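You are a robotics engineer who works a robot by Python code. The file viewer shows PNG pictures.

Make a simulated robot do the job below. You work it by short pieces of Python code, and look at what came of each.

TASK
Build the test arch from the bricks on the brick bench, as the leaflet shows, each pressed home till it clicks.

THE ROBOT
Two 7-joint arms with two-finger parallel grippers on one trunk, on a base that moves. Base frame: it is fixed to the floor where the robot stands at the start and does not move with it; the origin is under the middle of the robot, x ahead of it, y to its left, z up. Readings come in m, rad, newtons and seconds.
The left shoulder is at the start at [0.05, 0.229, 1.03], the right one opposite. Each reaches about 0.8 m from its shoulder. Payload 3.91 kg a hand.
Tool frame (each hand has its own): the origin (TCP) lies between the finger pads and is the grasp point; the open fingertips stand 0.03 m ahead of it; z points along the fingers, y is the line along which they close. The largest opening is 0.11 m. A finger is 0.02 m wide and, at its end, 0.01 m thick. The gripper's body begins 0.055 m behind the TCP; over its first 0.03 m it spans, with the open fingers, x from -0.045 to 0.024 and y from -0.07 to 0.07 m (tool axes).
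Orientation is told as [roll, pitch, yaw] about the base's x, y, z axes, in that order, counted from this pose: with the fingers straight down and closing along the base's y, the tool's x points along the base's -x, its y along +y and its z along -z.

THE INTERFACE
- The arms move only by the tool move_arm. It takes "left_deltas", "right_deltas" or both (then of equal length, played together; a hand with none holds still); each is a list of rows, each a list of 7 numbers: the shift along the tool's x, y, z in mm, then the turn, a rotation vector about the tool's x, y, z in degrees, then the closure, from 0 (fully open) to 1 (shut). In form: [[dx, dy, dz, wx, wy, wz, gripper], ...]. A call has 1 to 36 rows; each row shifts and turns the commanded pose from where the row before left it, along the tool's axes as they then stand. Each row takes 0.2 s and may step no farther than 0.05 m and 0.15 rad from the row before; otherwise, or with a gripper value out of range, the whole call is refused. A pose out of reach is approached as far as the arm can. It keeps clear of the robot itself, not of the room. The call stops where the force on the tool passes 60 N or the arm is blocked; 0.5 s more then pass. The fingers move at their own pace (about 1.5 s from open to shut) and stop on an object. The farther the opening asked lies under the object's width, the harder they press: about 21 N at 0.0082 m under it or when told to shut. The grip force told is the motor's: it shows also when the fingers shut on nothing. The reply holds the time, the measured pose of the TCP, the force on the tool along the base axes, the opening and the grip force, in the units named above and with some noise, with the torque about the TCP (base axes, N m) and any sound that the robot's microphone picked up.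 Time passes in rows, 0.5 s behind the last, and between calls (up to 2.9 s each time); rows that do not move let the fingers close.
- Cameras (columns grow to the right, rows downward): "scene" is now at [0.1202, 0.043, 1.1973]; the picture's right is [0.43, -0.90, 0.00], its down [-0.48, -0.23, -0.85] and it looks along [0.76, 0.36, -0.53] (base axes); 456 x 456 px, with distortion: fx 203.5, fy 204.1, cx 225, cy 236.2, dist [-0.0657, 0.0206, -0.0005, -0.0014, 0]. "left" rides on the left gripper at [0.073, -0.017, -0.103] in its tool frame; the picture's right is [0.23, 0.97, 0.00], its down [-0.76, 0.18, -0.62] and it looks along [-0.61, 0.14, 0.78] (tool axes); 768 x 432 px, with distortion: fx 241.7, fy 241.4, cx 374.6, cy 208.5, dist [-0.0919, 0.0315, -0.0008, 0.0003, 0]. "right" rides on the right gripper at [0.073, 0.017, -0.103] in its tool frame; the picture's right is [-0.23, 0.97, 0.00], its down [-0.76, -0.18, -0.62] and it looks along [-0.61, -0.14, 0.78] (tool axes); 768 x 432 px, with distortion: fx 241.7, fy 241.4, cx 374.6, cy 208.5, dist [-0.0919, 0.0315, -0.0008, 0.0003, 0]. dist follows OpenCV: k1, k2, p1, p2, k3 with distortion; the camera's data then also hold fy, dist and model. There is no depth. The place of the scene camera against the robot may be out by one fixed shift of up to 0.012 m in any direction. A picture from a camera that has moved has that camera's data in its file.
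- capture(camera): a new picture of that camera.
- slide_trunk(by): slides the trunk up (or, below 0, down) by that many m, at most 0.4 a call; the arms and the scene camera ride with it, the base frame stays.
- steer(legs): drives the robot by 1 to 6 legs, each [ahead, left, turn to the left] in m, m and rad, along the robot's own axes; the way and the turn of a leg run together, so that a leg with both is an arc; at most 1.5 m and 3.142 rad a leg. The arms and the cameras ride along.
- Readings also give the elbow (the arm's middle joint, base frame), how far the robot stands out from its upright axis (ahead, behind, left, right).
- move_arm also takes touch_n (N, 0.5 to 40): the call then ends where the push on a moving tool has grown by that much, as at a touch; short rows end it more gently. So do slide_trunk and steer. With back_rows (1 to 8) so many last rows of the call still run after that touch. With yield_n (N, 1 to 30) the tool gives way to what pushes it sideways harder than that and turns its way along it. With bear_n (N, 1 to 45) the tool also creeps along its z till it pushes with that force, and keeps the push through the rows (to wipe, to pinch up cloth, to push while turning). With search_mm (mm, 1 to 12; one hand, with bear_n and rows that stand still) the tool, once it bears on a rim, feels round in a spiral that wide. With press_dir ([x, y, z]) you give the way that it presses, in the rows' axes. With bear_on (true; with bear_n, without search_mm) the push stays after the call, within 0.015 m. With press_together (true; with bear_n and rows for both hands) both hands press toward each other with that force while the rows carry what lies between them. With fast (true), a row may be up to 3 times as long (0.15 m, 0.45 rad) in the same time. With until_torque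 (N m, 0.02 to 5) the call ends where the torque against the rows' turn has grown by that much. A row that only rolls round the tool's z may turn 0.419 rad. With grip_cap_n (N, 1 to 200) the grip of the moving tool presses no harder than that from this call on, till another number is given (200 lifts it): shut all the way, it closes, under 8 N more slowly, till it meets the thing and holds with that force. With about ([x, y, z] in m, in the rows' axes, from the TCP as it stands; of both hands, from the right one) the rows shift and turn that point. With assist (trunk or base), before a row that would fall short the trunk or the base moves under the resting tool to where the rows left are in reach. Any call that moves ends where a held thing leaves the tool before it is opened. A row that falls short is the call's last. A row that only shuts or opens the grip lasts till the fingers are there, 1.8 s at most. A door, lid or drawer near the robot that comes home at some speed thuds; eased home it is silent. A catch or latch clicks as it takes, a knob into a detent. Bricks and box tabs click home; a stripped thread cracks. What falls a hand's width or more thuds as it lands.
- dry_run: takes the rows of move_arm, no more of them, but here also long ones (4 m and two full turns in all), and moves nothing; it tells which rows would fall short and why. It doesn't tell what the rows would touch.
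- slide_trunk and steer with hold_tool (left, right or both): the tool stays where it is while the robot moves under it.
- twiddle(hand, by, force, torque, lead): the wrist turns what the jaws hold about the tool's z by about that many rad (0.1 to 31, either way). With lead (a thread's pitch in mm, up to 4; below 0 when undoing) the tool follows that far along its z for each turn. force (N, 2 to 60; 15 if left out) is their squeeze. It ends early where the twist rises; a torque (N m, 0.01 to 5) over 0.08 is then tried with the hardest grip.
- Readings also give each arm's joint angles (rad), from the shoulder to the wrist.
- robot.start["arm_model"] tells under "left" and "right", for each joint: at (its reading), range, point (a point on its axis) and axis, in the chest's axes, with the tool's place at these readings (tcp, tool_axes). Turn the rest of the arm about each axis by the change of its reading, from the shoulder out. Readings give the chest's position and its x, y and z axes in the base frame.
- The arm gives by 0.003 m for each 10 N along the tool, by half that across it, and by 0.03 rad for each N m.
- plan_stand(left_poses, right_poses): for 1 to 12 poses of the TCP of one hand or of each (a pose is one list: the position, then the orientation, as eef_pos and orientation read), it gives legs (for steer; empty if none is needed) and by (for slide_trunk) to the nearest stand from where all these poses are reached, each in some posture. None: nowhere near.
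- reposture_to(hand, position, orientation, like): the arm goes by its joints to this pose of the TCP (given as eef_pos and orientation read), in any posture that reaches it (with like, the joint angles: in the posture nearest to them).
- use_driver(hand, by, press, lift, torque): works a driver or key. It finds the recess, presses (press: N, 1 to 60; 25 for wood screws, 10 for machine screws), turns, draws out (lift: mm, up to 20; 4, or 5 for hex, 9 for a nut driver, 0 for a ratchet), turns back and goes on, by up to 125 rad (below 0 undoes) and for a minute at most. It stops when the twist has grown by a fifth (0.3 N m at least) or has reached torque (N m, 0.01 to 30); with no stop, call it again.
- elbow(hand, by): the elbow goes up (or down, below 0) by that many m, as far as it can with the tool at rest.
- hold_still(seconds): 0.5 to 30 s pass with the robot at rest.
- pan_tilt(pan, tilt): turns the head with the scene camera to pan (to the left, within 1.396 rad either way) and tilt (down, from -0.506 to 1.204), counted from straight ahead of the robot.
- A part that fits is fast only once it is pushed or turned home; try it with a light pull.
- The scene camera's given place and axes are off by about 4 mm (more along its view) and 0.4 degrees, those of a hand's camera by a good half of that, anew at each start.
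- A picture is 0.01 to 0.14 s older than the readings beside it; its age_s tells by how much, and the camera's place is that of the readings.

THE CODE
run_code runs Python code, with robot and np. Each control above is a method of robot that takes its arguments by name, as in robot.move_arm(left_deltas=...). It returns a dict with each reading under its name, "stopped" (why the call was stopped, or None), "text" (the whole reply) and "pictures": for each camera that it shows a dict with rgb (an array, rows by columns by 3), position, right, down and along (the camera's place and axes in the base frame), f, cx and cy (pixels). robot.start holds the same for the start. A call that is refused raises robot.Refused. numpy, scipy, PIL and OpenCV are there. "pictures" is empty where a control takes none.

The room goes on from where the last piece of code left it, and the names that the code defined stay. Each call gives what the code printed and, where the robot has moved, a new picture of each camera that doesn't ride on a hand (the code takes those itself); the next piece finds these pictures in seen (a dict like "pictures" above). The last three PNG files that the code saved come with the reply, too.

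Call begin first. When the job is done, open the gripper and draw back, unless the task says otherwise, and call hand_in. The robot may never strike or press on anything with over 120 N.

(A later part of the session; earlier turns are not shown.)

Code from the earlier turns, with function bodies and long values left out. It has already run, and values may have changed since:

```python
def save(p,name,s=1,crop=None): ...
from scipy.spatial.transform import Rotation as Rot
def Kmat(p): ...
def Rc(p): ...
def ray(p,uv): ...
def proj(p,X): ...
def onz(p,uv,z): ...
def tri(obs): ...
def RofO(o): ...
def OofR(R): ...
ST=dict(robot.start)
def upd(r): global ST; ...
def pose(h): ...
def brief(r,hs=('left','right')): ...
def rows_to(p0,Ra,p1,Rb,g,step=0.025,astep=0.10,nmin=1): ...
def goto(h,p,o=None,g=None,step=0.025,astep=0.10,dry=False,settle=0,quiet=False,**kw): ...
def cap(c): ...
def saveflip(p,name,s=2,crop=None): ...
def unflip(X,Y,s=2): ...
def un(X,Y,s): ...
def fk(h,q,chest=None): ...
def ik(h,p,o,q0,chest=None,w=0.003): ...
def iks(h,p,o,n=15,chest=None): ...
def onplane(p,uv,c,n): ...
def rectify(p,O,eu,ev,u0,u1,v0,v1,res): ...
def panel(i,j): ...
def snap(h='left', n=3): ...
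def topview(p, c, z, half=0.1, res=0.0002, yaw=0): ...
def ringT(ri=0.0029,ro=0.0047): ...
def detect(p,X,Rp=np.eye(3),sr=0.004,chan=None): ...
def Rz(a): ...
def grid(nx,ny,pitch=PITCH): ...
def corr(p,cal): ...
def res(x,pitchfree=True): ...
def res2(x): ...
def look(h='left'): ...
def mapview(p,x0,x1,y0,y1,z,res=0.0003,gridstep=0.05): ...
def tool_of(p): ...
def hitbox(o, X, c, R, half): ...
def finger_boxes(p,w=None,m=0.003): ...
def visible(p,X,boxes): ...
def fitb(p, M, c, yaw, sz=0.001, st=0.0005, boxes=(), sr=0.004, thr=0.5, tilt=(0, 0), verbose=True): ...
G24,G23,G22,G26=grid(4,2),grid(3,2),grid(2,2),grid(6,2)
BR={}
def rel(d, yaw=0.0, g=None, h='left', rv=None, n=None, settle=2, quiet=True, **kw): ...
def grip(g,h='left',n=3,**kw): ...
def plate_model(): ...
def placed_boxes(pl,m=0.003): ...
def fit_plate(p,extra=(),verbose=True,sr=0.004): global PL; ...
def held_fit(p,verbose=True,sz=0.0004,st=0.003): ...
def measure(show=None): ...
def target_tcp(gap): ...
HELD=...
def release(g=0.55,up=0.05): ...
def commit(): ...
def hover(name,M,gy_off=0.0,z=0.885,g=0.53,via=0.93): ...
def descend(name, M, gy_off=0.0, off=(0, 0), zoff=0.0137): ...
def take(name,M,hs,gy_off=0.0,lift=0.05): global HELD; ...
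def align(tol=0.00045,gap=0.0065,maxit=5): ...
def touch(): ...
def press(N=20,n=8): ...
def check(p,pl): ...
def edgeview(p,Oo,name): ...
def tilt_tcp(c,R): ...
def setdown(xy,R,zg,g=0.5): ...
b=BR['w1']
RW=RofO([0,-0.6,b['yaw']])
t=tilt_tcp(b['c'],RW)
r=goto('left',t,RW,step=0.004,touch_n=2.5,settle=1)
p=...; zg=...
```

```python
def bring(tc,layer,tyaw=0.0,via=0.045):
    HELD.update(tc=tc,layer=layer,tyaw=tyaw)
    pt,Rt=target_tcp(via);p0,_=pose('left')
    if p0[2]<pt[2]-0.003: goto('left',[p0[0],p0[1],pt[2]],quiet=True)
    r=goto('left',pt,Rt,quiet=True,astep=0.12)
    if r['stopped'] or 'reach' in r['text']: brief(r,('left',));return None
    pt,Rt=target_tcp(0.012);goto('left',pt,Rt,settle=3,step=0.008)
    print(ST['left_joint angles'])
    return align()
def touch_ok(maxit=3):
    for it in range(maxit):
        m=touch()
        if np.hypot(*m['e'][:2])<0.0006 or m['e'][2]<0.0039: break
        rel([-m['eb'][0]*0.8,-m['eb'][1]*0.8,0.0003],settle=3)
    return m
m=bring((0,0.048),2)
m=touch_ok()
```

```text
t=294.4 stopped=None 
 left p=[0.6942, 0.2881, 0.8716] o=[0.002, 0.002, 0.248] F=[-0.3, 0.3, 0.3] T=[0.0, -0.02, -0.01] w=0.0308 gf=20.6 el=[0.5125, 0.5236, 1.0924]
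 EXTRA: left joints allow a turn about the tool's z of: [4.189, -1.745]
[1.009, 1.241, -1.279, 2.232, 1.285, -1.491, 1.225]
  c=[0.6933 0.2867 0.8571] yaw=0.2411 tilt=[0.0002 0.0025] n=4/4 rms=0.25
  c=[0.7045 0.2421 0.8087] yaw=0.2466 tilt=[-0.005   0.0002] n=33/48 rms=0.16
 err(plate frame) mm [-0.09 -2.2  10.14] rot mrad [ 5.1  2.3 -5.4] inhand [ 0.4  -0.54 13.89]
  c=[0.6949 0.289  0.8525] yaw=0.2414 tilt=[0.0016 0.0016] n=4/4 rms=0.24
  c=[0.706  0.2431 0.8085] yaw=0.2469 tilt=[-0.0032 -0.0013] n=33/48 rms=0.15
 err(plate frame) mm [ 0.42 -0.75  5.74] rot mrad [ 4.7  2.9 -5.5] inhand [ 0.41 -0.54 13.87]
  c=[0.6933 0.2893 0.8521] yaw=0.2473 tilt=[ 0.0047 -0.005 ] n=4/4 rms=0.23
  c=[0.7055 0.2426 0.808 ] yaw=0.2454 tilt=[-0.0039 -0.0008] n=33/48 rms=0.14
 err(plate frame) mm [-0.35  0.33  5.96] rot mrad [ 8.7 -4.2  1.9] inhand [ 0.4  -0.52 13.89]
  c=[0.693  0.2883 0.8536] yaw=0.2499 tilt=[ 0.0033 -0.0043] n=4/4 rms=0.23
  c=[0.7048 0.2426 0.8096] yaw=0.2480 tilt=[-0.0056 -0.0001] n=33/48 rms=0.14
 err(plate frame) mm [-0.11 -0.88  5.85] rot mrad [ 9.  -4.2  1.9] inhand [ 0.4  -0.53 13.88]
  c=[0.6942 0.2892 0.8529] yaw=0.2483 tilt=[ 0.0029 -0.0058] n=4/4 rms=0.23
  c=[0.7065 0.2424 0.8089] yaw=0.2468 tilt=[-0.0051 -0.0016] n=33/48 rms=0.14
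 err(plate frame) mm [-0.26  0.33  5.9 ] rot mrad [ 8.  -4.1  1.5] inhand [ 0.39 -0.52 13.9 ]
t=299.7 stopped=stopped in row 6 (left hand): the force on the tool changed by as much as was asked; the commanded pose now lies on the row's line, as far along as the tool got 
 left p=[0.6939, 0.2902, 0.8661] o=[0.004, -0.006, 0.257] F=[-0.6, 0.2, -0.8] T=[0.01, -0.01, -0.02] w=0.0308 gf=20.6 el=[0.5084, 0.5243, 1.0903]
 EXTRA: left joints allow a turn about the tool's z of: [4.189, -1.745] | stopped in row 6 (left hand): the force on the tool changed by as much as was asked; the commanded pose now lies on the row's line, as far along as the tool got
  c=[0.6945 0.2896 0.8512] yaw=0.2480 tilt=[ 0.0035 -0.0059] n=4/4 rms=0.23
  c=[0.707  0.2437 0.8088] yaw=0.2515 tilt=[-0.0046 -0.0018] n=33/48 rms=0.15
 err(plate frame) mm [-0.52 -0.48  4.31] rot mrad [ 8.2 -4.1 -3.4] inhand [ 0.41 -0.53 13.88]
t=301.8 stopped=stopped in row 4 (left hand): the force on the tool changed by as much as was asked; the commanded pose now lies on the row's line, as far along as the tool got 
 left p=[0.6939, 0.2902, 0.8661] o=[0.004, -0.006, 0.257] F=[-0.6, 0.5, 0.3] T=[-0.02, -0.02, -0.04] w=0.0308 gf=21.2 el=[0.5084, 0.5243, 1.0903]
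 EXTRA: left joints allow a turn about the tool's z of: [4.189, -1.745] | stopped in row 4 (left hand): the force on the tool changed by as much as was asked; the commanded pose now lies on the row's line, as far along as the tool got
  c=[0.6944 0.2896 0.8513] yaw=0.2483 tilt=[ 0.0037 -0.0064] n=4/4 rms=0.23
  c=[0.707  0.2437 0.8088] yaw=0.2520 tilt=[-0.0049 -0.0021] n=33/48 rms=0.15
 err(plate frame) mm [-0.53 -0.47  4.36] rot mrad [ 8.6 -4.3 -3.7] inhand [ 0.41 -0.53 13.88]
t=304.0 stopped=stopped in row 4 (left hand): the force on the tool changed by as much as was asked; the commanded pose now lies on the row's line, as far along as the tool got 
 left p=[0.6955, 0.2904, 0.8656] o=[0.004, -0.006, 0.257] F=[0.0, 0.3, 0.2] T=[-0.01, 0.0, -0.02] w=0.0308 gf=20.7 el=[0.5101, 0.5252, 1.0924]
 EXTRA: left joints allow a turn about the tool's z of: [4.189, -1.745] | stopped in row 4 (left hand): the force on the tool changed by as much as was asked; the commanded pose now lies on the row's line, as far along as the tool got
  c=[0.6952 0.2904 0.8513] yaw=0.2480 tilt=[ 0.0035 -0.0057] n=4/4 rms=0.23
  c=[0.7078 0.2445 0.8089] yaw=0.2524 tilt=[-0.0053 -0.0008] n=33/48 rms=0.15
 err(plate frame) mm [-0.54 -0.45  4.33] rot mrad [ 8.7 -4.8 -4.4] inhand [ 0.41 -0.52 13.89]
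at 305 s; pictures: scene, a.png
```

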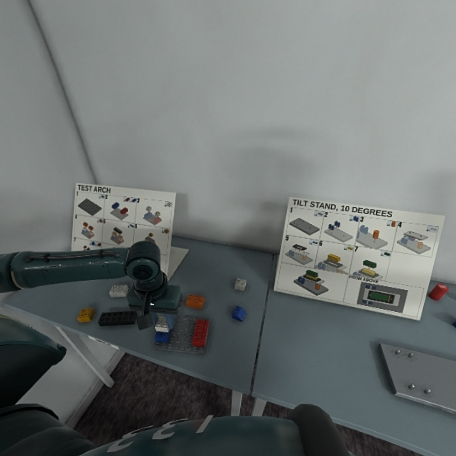

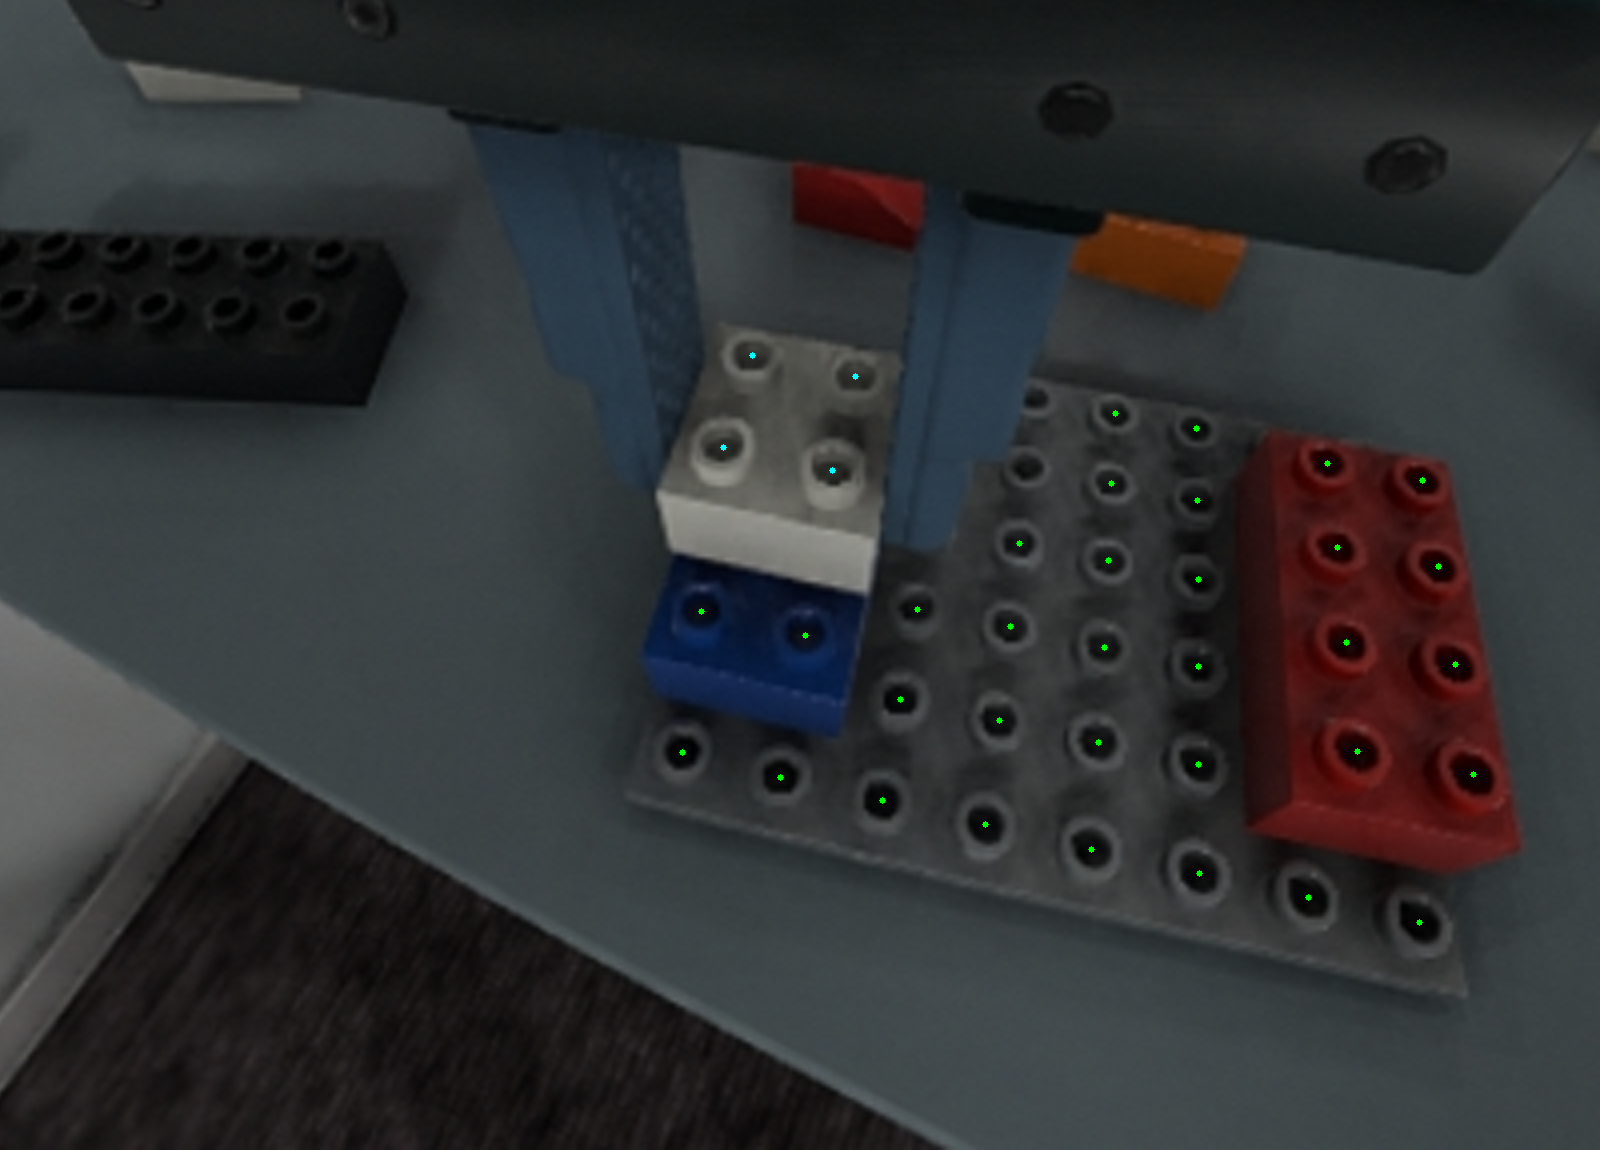

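```python
m=press(18)
```

```text
t=306.7 stopped=None 
 left p=[0.6953, 0.2925, 0.8626] o=[0.003, -0.009, 0.258] F=[-3.4, 2.6, 18.7] T=[-0.02, 0.13, -0.02] w=0.0308 gf=21.0 el=[0.5094, 0.5257, 1.0892]
 EXTRA: left joints allow a turn about the tool's z of: [4.189, -1.745] | heard: click
  c=[0.695  0.2902 0.8488] yaw=0.2445 tilt=[ 0.0052 -0.0084] n=4/4 rms=0.14
  c=[0.7073 0.244  0.8099] yaw=0.2519 tilt=[-0.004  -0.0015] n=33/48 rms=0.15
 err(plate frame) mm [-0.17 -0.26  0.71] rot mrad [ 9.2 -6.9 -7.4] inhand [ 0.2  -0.42 13.98]
at 307 s; pictures: scene, a.png
```

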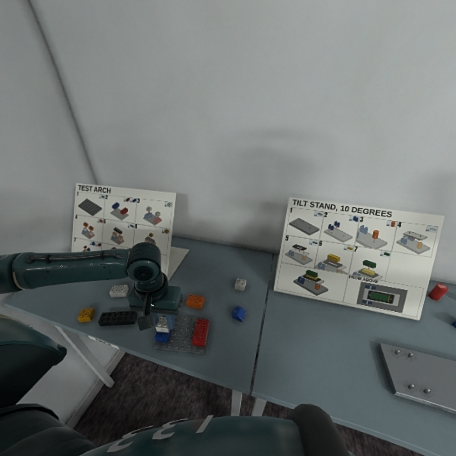

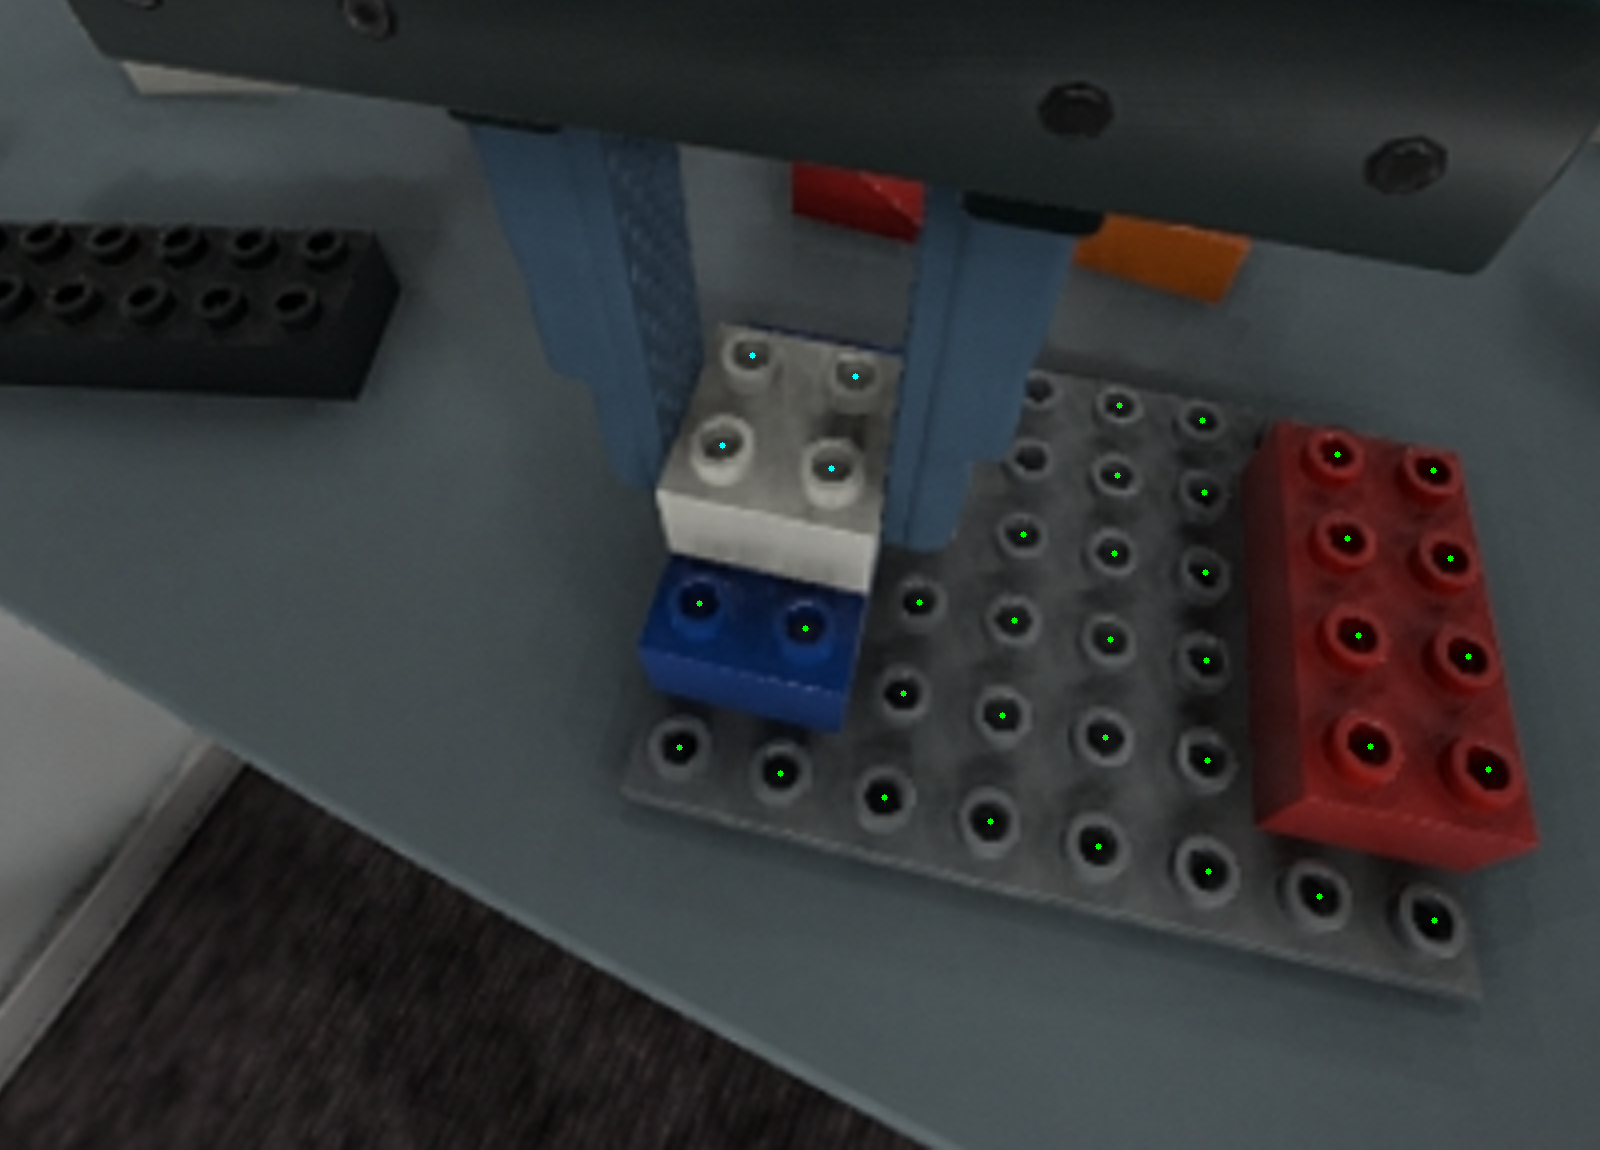

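```python
PL=m['pl'];release();commit()
p=look();pl=fit_plate(p);PL=pl;check(p,pl)
hover('w2',G22,via=0.915)
if descend('w2',G22): take('w2',G22,(0.016,0.016))
```

```text
F [-3.41  2.29 18.49]
t=308.0 stopped=None 
 left p=[0.6955, 0.2928, 0.8626] o=[0.003, -0.009, 0.256] F=[-0.8, 1.0, 7.3] T=[0.16, -0.06, -0.01] w=0.0308 gf=20.8 el=[0.5094, 0.5257, 1.0892]
 EXTRA: left joints allow a turn about the tool's z of: [4.189, -1.745]
t=309.3 stopped=None 
 left p=[0.6955, 0.2928, 0.8628] o=[0.003, -0.009, 0.256] F=[0.5, -0.2, 0.2] T=[-0.01, 0.03, 0.0] w=0.0497 gf=0.2 el=[0.5089, 0.5278, 1.0893]
 EXTRA: left joints allow a turn about the tool's z of: [4.189, -1.745]
  c=[0.7076 0.2459 0.8094] yaw=0.2536 tilt=[0.0001 0.0017] n=37/48 rms=0.15
red n 8 height err mm 0.15 rms px 0.11
blue n 2 height err mm -0.35 rms px 0.08
w1 n 4 height err mm 0.09 rms px 0.16
t=315.6 stopped=None 
 left p=[0.921, 0.1509, 0.8859] o=[-0.001, -0.007, 0.066] F=[0.3, -0.3, 0.3] T=[-0.01, -0.02, -0.03] w=0.0514 gf=0.0 el=[0.6885, 0.3428, 1.0653]
 EXTRA: left joints allow a turn about the tool's z of: [3.84, -2.269]
  c=[0.9195 0.1501 0.8224] yaw=0.0606 tilt=[-0.  0.] n=4/4 rms=0.08
tool [0.9213 0.1496 0.8841] [-0.0013 -0.0051  0.0694]
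  c=[0.9195 0.1501 0.8224] yaw=0.0607 tilt=[-0.  0.] n=4/4 rms=0.08
 d [ -1.8   0.5 -48. ] rv [ 1.   5.2 -8.7]
  c=[0.92   0.1503 0.8228] yaw=0.0643 tilt=[ 0. -0.] n=4/4 rms=0.15
 d [ 0.  -0.2 -0.5] rv [-3.9 -6.   8.2]
  c=[0.9196 0.1507 0.8231] yaw=0.0689 tilt=[ 0. -0.] n=4/4 rms=0.16
before grip [-0.42  0.11 13.47] [0.9191 0.1505 0.8366]
t=320.2 stopped=None 
 left p=[0.9189, 0.1508, 0.8371] o=[0.003, 0.0, 0.063] F=[-0.2, -0.8, -0.5] T=[0.01, 0.02, -0.06] w=0.0305 gf=21.2 el=[0.6844, 0.3366, 1.0484]
 EXTRA: left joints allow a turn about the tool's z of: [3.84, -2.269]
  c=[0.9188 0.1509 0.8728] yaw=0.0639 tilt=[ 0.0002 -0.0012] n=4/4 rms=0.39
in hand [-0.61 -0.4  13.44] w 0.0305
at 322 s; pictures: scene, a.png
```

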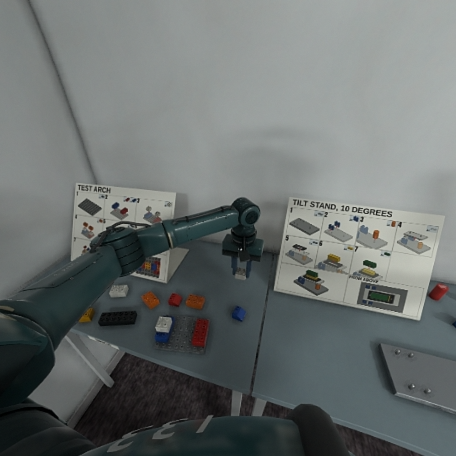

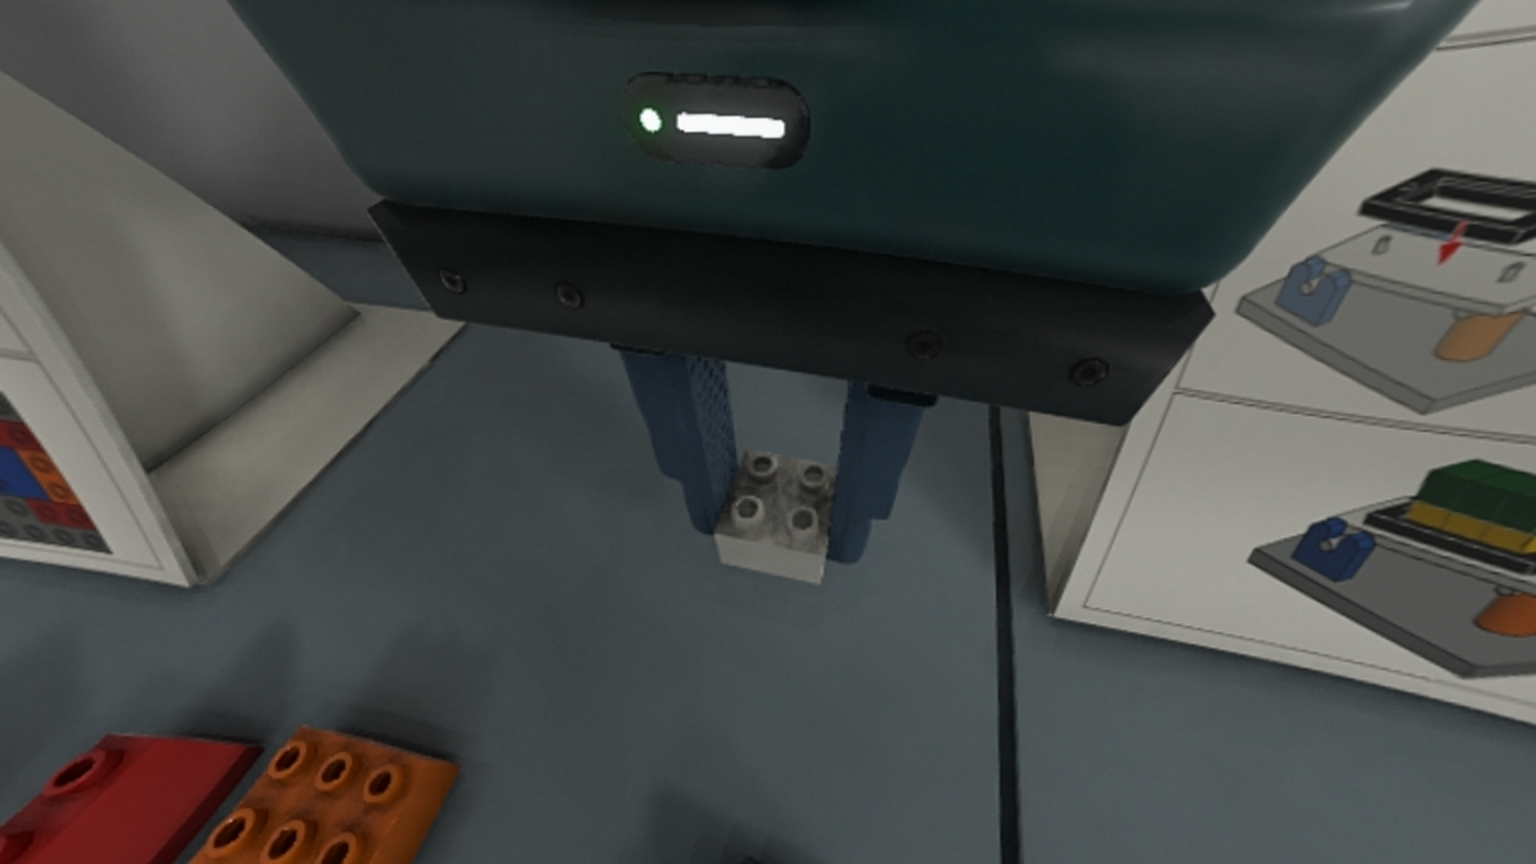

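```python
goto('left',[0.86,0.17,0.92],quiet=True)
r=upd(robot.steer(legs=[[-0.07,0.08,0.0]],hold_tool='left'));brief(r);print(ST['chest position'])
def touch_ok(maxit=3):
    for it in range(maxit):
        m=touch()
        if np.hypot(*m['e'][:2])<0.0008 or m['e'][2]<0.0044: break
        rel([-m['eb'][0]*0.8,-m['eb'][1]*0.8,0.0005],settle=3)
    return m
def align(tol=0.0006,gap=0.007,maxit=4):
    for it in range(maxit):
        m=measure('a.png')
        dz=gap-m['e'][2]
        if np.hypot(*m['e'][:2])<tol and abs(m['rv'][2])<0.012 and abs(dz)<0.0015: break
        if it==maxit-1: break
        t,R=tool_of(m['p']);tl=Rot.from_matrix(target_tcp(0)[1]@R.T).as_rotvec()
        rv=np.array([tl[0] if abs(tl[0])>0.006 else 0,tl[1] if abs(tl[1])>0.006 else 0,-m['rv'][2] if abs(m['rv'][2])>0.008 else 0])
        k=1.0 if it==0 else 0.7
        rel([-k*m['eb'][0],-k*m['eb'][1],dz if abs(dz)>0.001 else 0],rv=rv*0.7,settle=3)
    return m
m=bring((0,-0.048),2)
m=touch_ok()
```

```text
t=325.9 stopped=None 
 left p=[0.8596, 0.1736, 0.9199] o=[0.003, 0.002, 0.063] F=[-0.4, 0.8, -0.7] T=[0.03, 0.02, -0.02] w=0.0305 gf=21.0 el=[0.6433, 0.3744, 1.0858]
 right p=[0.5732, -0.2779, 1.1512] o=[0.001, -0.001, 0.004] F=[0.2, 0.7, 0.5] T=[-0.01, 0.01, 0.02] w=0.1101 gf=0.2 el=[0.3634, -0.444, 1.204]
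[0.2892, 0.0897, 1.1487]
t=329.2 stopped=None 
 left p=[0.7186, 0.2008, 0.8733] o=[0.004, -0.005, 0.255] F=[0.7, 0.2, 0.7] T=[0.02, 0.0, -0.02] w=0.0305 gf=21.9 el=[0.5866, 0.4676, 1.0365]
 EXTRA: left joints allow a turn about the tool's z of: [4.363, -1.745]
[1.122, 0.565, -1.292, 1.819, 1.21, -1.688, 1.435]
  c=[0.7188 0.1985 0.8597] yaw=0.2863 tilt=[ 0.0026 -0.0028] n=3/4 rms=0.36
  c=[0.7071 0.2444 0.8096] yaw=0.2518 tilt=[-0.0008  0.0046] n=26/48 rms=0.19
 err(plate frame) mm [-0.17  0.68 11.71] rot mrad [ 3.4 -7.4 34.6] inhand [-0.56 -0.62 13.35]
  c=[0.7199 0.198  0.8546] yaw=0.2648 tilt=[ 0.0035 -0.0044] n=3/4 rms=0.39
  c=[0.7072 0.2448 0.8094] yaw=0.2517 tilt=[0.0002 0.004 ] n=26/48 rms=0.20
 err(plate frame) mm [ 0.68 -0.37  6.91] rot mrad [ 3.3 -8.5 13.1] inhand [-0.55 -0.63 13.31]
  c=[0.7187 0.199  0.8553] yaw=0.2304 tilt=[ 0.002  -0.0039] n=4/4 rms=0.50
  c=[0.7074 0.2454 0.8101] yaw=0.2514 tilt=[-0.0001  0.0041] n=26/48 rms=0.19
 err(plate frame) mm [-0.51  0.3   6.86] rot mrad [  2.1  -8.  -20.9] inhand [-0.3  -0.54 13.42]
  c=[0.7196 0.1984 0.8546] yaw=0.2388 tilt=[ 0.0024 -0.0062] n=4/4 rms=0.52
  c=[0.7083 0.2449 0.8094] yaw=0.2514 tilt=[-0.0002  0.003 ] n=26/48 rms=0.20
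 err(plate frame) mm [-0.5   0.18  6.89] rot mrad [  2.6  -9.2 -12.6] inhand [-0.3  -0.53 13.44]
t=334.1 stopped=stopped in row 8 (left hand): the force on the tool changed by as much as was asked; the commanded pose now lies on the row's line, as far along as the tool got 
 left p=[0.718, 0.2007, 0.8647] o=[0.002, -0.004, 0.234] F=[-0.1, -1.0, -0.4] T=[0.03, 0.02, 0.05] w=0.0305 gf=20.7 el=[0.5877, 0.4644, 1.0351]
 EXTRA: left joints allow a turn about the tool's z of: [4.363, -1.745] | stopped in row 8 (left hand): the force on the tool changed by as much as was asked; the commanded pose now lies on the row's line, as far along as the tool got
  c=[0.7191 0.1987 0.8516] yaw=0.2640 tilt=[ 0.0027 -0.0021] n=3/4 rms=0.40
  c=[0.7075 0.2454 0.8098] yaw=0.2352 tilt=[0.0015 0.006 ] n=26/48 rms=0.19
 err(plate frame) mm [0.36 0.01 3.53] rot mrad [ 1.3 -8.1 28.8] inhand [-0.54 -0.63 13.29]
at 334 s; pictures: scene, a.png
```

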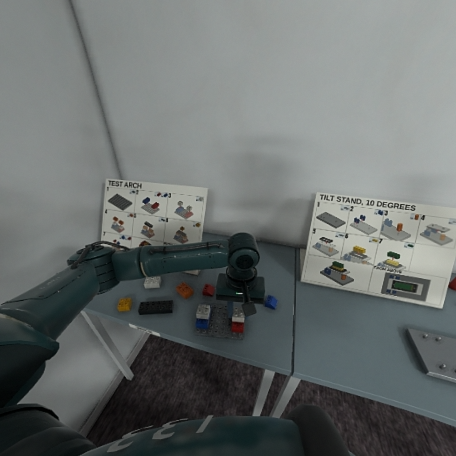

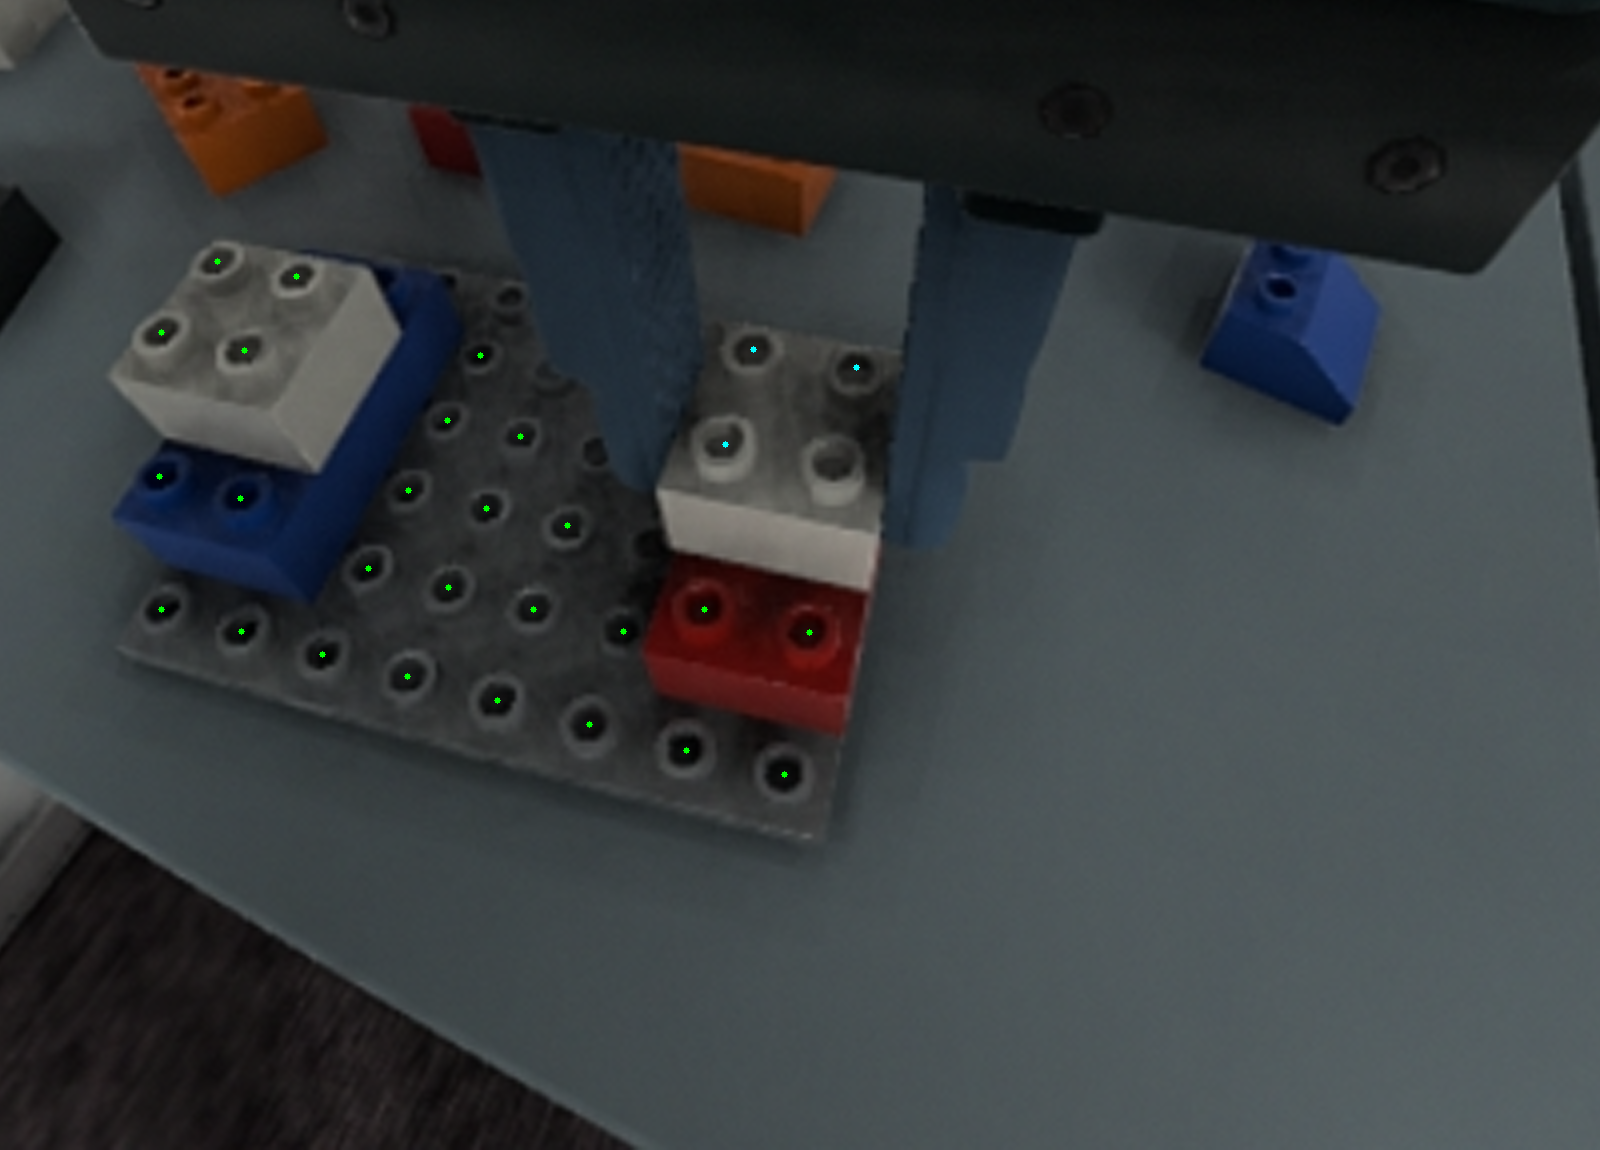

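```python
PL=m['pl'];m=press(18)
```

```text
t=335.9 stopped=None 
 left p=[0.7187, 0.1993, 0.8612] o=[-0.001, -0.005, 0.234] F=[-3.0, 4.1, 16.6] T=[0.0, 0.17, 0.0] w=0.0305 gf=20.7 el=[0.5849, 0.4664, 1.0309]
 EXTRA: left joints allow a turn about the tool's z of: [4.363, -1.745] | heard: click
  c=[0.7195 0.1987 0.8483] yaw=0.2429 tilt=[ 0.0013 -0.0065] n=4/4 rms=0.49
  c=[0.7081 0.2453 0.81  ] yaw=0.2340 tilt=[-0.0001  0.0029] n=26/48 rms=0.20
 err(plate frame) mm [ 0.37  0.11 -0.07] rot mrad [ 1.4 -9.4  9. ] inhand [-0.33 -0.51 13.45]
at 336 s; pictures: scene, a.png
```

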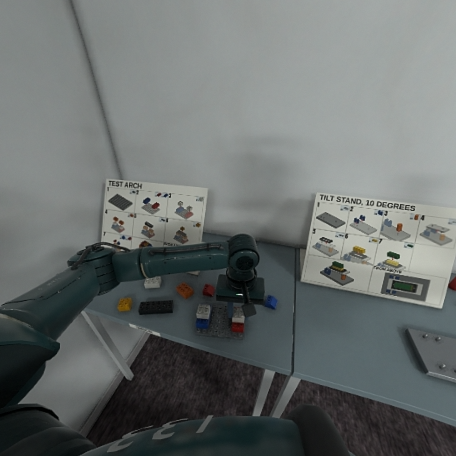

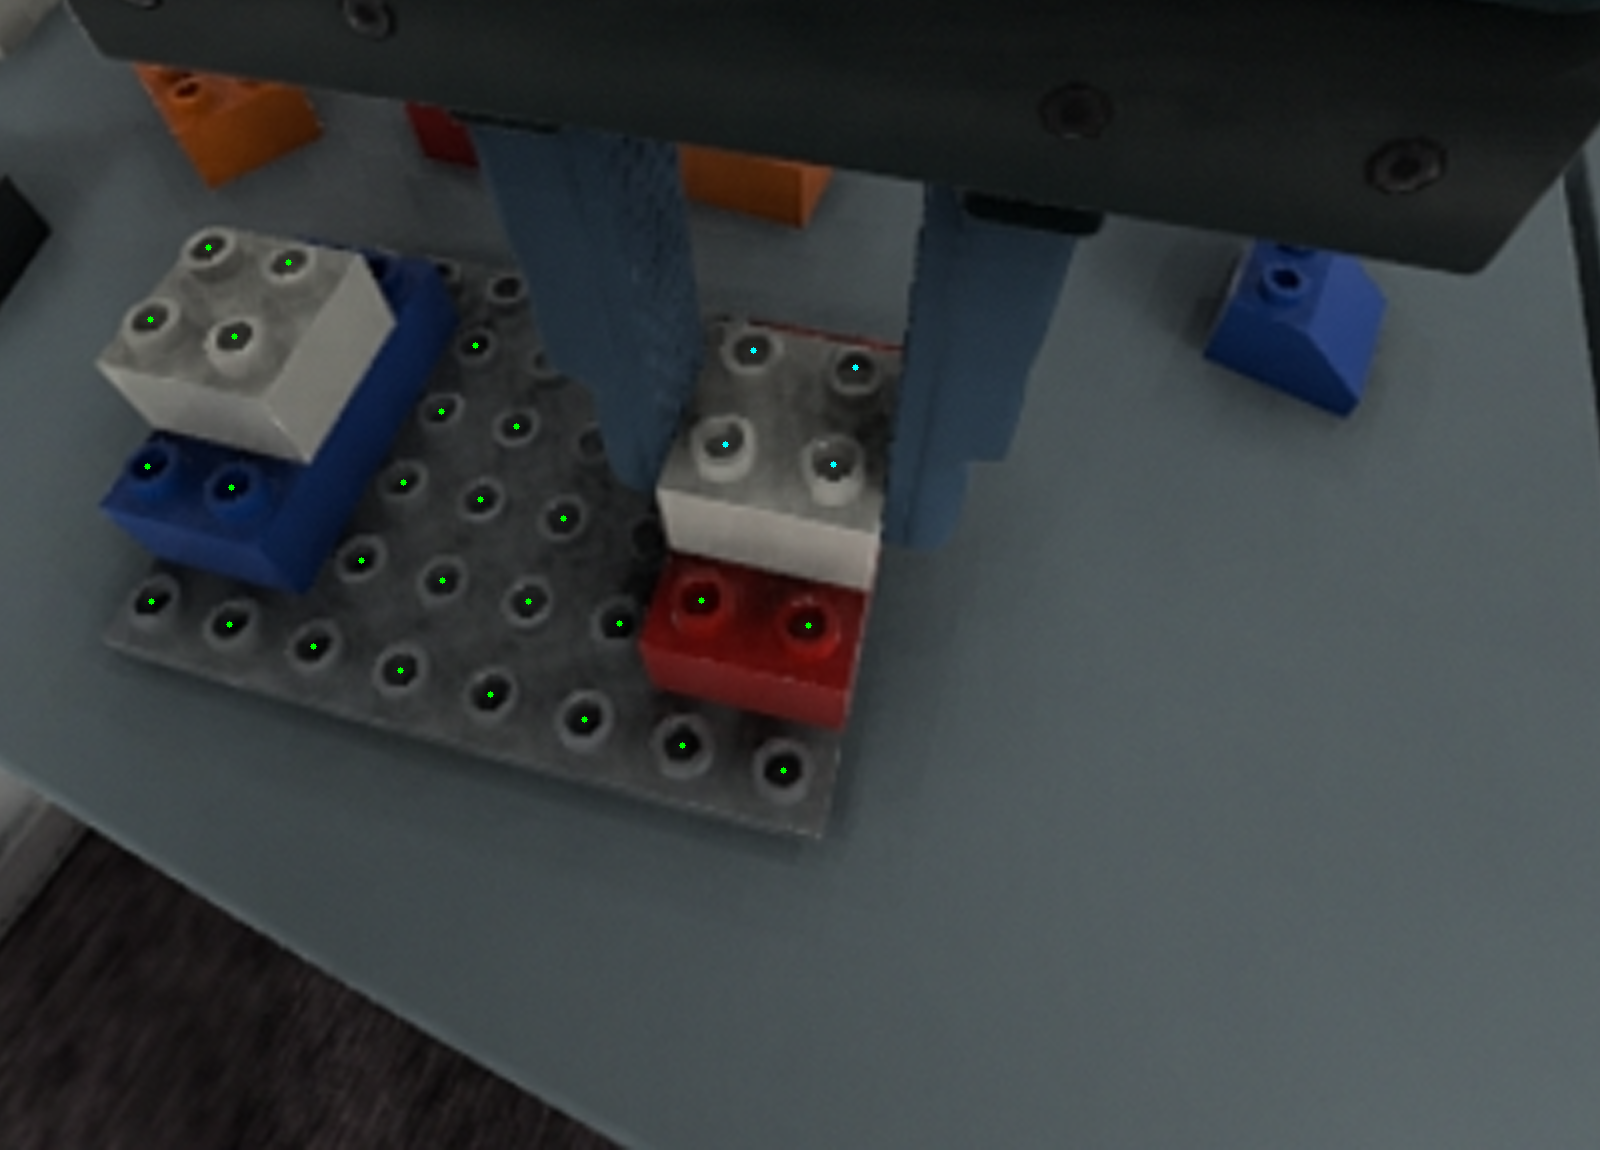

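```python
PL=m['pl'];release();commit()
p=look();pl=fit_plate(p);PL=pl;check(p,pl)
def held_fit(p,verbose=True,sz=0.0004,st=0.003):
    t,R=tool_of(p);Rb=R@HELD['Rrel'];yaw=np.arctan2(Rb[1,0],Rb[0,0])
    tilt=Rot.from_matrix(Rb@Rz(-yaw)).as_rotvec()[:2]
    hb=fitb(p,HELD['M'],t+R@HELD['off'],yaw,sz=sz,st=st,tilt=tilt,verbose=verbose,sr=0.003)
    hb['off']=R.T@(hb['c']-t);hb['R']=Rb
    return hb
BR['orA']['yaw']-=np.pi;BR['orB']['yaw']-=np.pi
hover('orA',G23,via=0.925)
```

```text
F [-2.61  2.86 16.82]
t=337.1 stopped=None 
 left p=[0.7188, 0.1993, 0.8612] o=[-0.001, -0.005, 0.234] F=[-0.1, -1.0, 7.4] T=[0.02, 0.04, 0.02] w=0.0305 gf=20.5 el=[0.5849, 0.4664, 1.0309]
 EXTRA: left joints allow a turn about the tool's z of: [4.363, -1.745]
t=338.5 stopped=None 
 left p=[0.7188, 0.1995, 0.8614] o=[0.001, -0.004, 0.234] F=[0.5, 0.8, 0.0] T=[0.01, 0.0, 0.03] w=0.0497 gf=0.0 el=[0.5849, 0.4664, 1.0309]
 EXTRA: left joints allow a turn about the tool's z of: [4.363, -1.745]
  c=[0.7085 0.2457 0.8093] yaw=0.2342 tilt=[0.0005 0.0022] n=33/48 rms=0.22
red n 2 height err mm -0.39 rms px 0.12
blue n 2 height err mm -0.33 rms px 0.17
w1 n 4 height err mm -0.01 rms px 0.24
w2 n 4 height err mm 0.12 rms px 0.10
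t=345.9 stopped=None 
 left p=[0.8061, 0.2593, 0.8853] o=[-0.002, 0.001, -1.464] F=[0.1, 0.4, 0.9] T=[0.04, 0.0, 0.02] w=0.0516 gf=0.0 el=[0.5975, 0.4742, 1.0728]
 EXTRA: left joints allow a turn about the tool's z of: [2.269, -3.665]
  c=[0.8083 0.2593 0.8231] yaw=-1.4684 tilt=[0. 0.] n=6/6 rms=0.11
tool [0.8081 0.2597 0.8857] [-0.0033  0.0009 -1.4645]
at 346 s; pictures: scene, a.png
```

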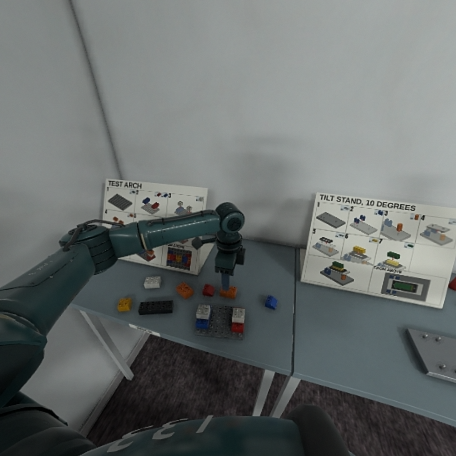

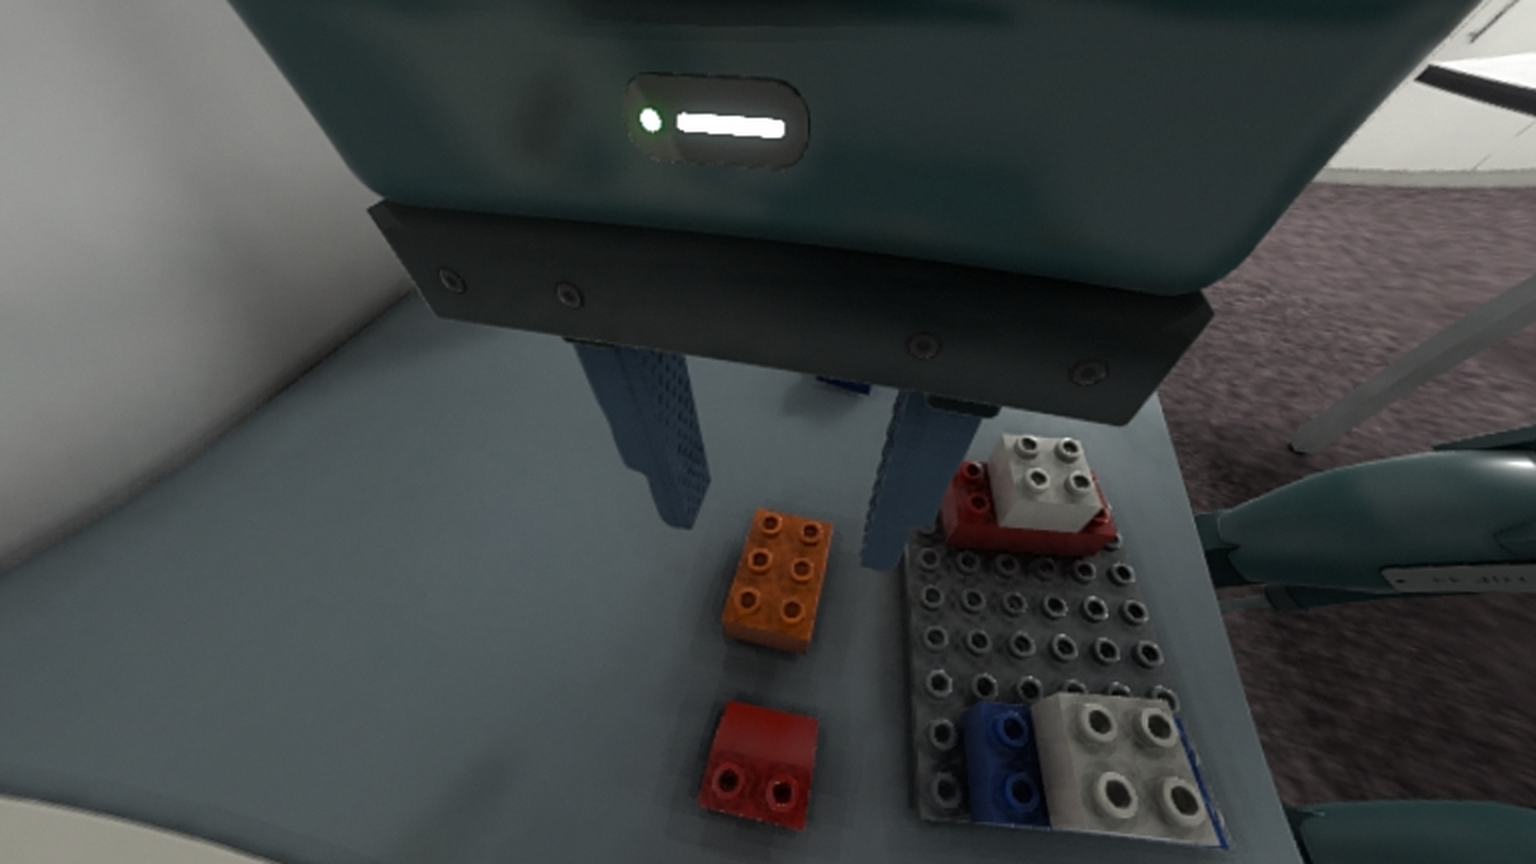

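```python
if descend('orA',G23,off=(0.008,0)):
    take('orA',G23,(0.024,0.016),lift=0.06)
    m=bring((0,-0.040),3,tyaw=-np.pi/2,via=0.035)
    m=touch_ok()
```

```text
c=[0.8083 0.2593 0.8231] yaw=-1.4687 tilt=[0. 0.] n=6/6 rms=0.11
 d [  1.   -8.3 -48.9] rv [-0.6 -3.3 -4.2]
  c=[0.8074 0.2601 0.8226] yaw=-1.4748 tilt=[-0.  0.] n=6/6 rms=0.09
 d [0.7 0.3 1.3] rv [-3.7  3.1 -1.8]
  c=[0.8061 0.2601 0.8225] yaw=-1.4744 tilt=[-0. -0.] n=6/6 rms=0.08
before grip [ 7.66 -0.47 13.82] [0.8073 0.2524 0.8363]
t=350.5 stopped=None 
 left p=[0.8072, 0.2514, 0.8374] o=[0.002, -0.002, -1.476] F=[0.8, 0.0, -0.9] T=[0.0, 0.0, 0.0] w=0.0306 gf=20.7 el=[0.5964, 0.4649, 1.052]
 EXTRA: left joints allow a turn about the tool's z of: [2.269, -4.014]
  c=[0.8077 0.26   0.8845] yaw=-1.4767 tilt=[-0.0063 -0.0004] n=6/6 rms=0.32
in hand [ 7.47 -0.36 13.73] w 0.0306
t=355.4 stopped=None 
 left p=[0.719, 0.2001, 0.8919] o=[-0.001, 0.002, -1.344] F=[0.5, -0.5, -0.2] T=[0.01, 0.03, 0.0] w=0.0306 gf=21.0 el=[0.5926, 0.4706, 1.0597]
 EXTRA: left joints allow a turn about the tool's z of: [2.793, -3.316]
[1.215, 0.579, -1.353, 1.826, 1.29, -1.663, -0.143]
  c=[0.7193 0.2068 0.8784] yaw=-1.3494 tilt=[-0.0009  0.0033] n=6/6 rms=0.23
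  c=[0.7099 0.2458 0.8096] yaw=0.2330 tilt=[0.0004 0.0017] n=29/48 rms=0.19
 err(plate frame) mm [ 0.04  0.01 11.28] rot mrad [ 0.7  1.7 -6.7] inhand [ 7.48 -0.39 13.69]
  c=[0.718  0.2065 0.8738] yaw=-1.3495 tilt=[-0.0014  0.0026] n=6/6 rms=0.25
  c=[0.7086 0.2455 0.8091] yaw=0.2332 tilt=[ 0.0014 -0.0005] n=27/48 rms=0.20
 err(plate frame) mm [ 0.09 -0.01  7.18] rot mrad [-0.6  3.  -7.2] inhand [ 7.48 -0.39 13.68]
t=358.5 stopped=stopped in row 8 (left hand): the force on the tool changed by as much as was asked; the commanded pose now lies on the row's line, as far along as the tool got 
 left p=[0.7211, 0.1987, 0.8857] o=[-0.001, 0.002, -1.344] F=[-0.9, 0.6, -0.1] T=[-0.01, -0.03, 0.02] w=0.0306 gf=20.7 el=[0.5936, 0.471, 1.0587]
 EXTRA: left joints allow a turn about the tool's z of: [2.793, -3.316] | stopped in row 8 (left hand): the force on the tool changed by as much as was asked; the commanded pose now lies on the row's line, as far along as the tool got
  c=[0.7179 0.2067 0.8704] yaw=-1.3486 tilt=[-0.0009  0.0033] n=6/6 rms=0.24
  c=[0.7087 0.2455 0.8092] yaw=0.2334 tilt=[ 0.0022 -0.001 ] n=27/48 rms=0.18
 err(plate frame) mm [-0.01  0.23  3.74] rot mrad [-0.8  4.3 -6.8] inhand [ 7.48 -0.4  13.69]
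at 358 s; pictures: scene, a.png
```

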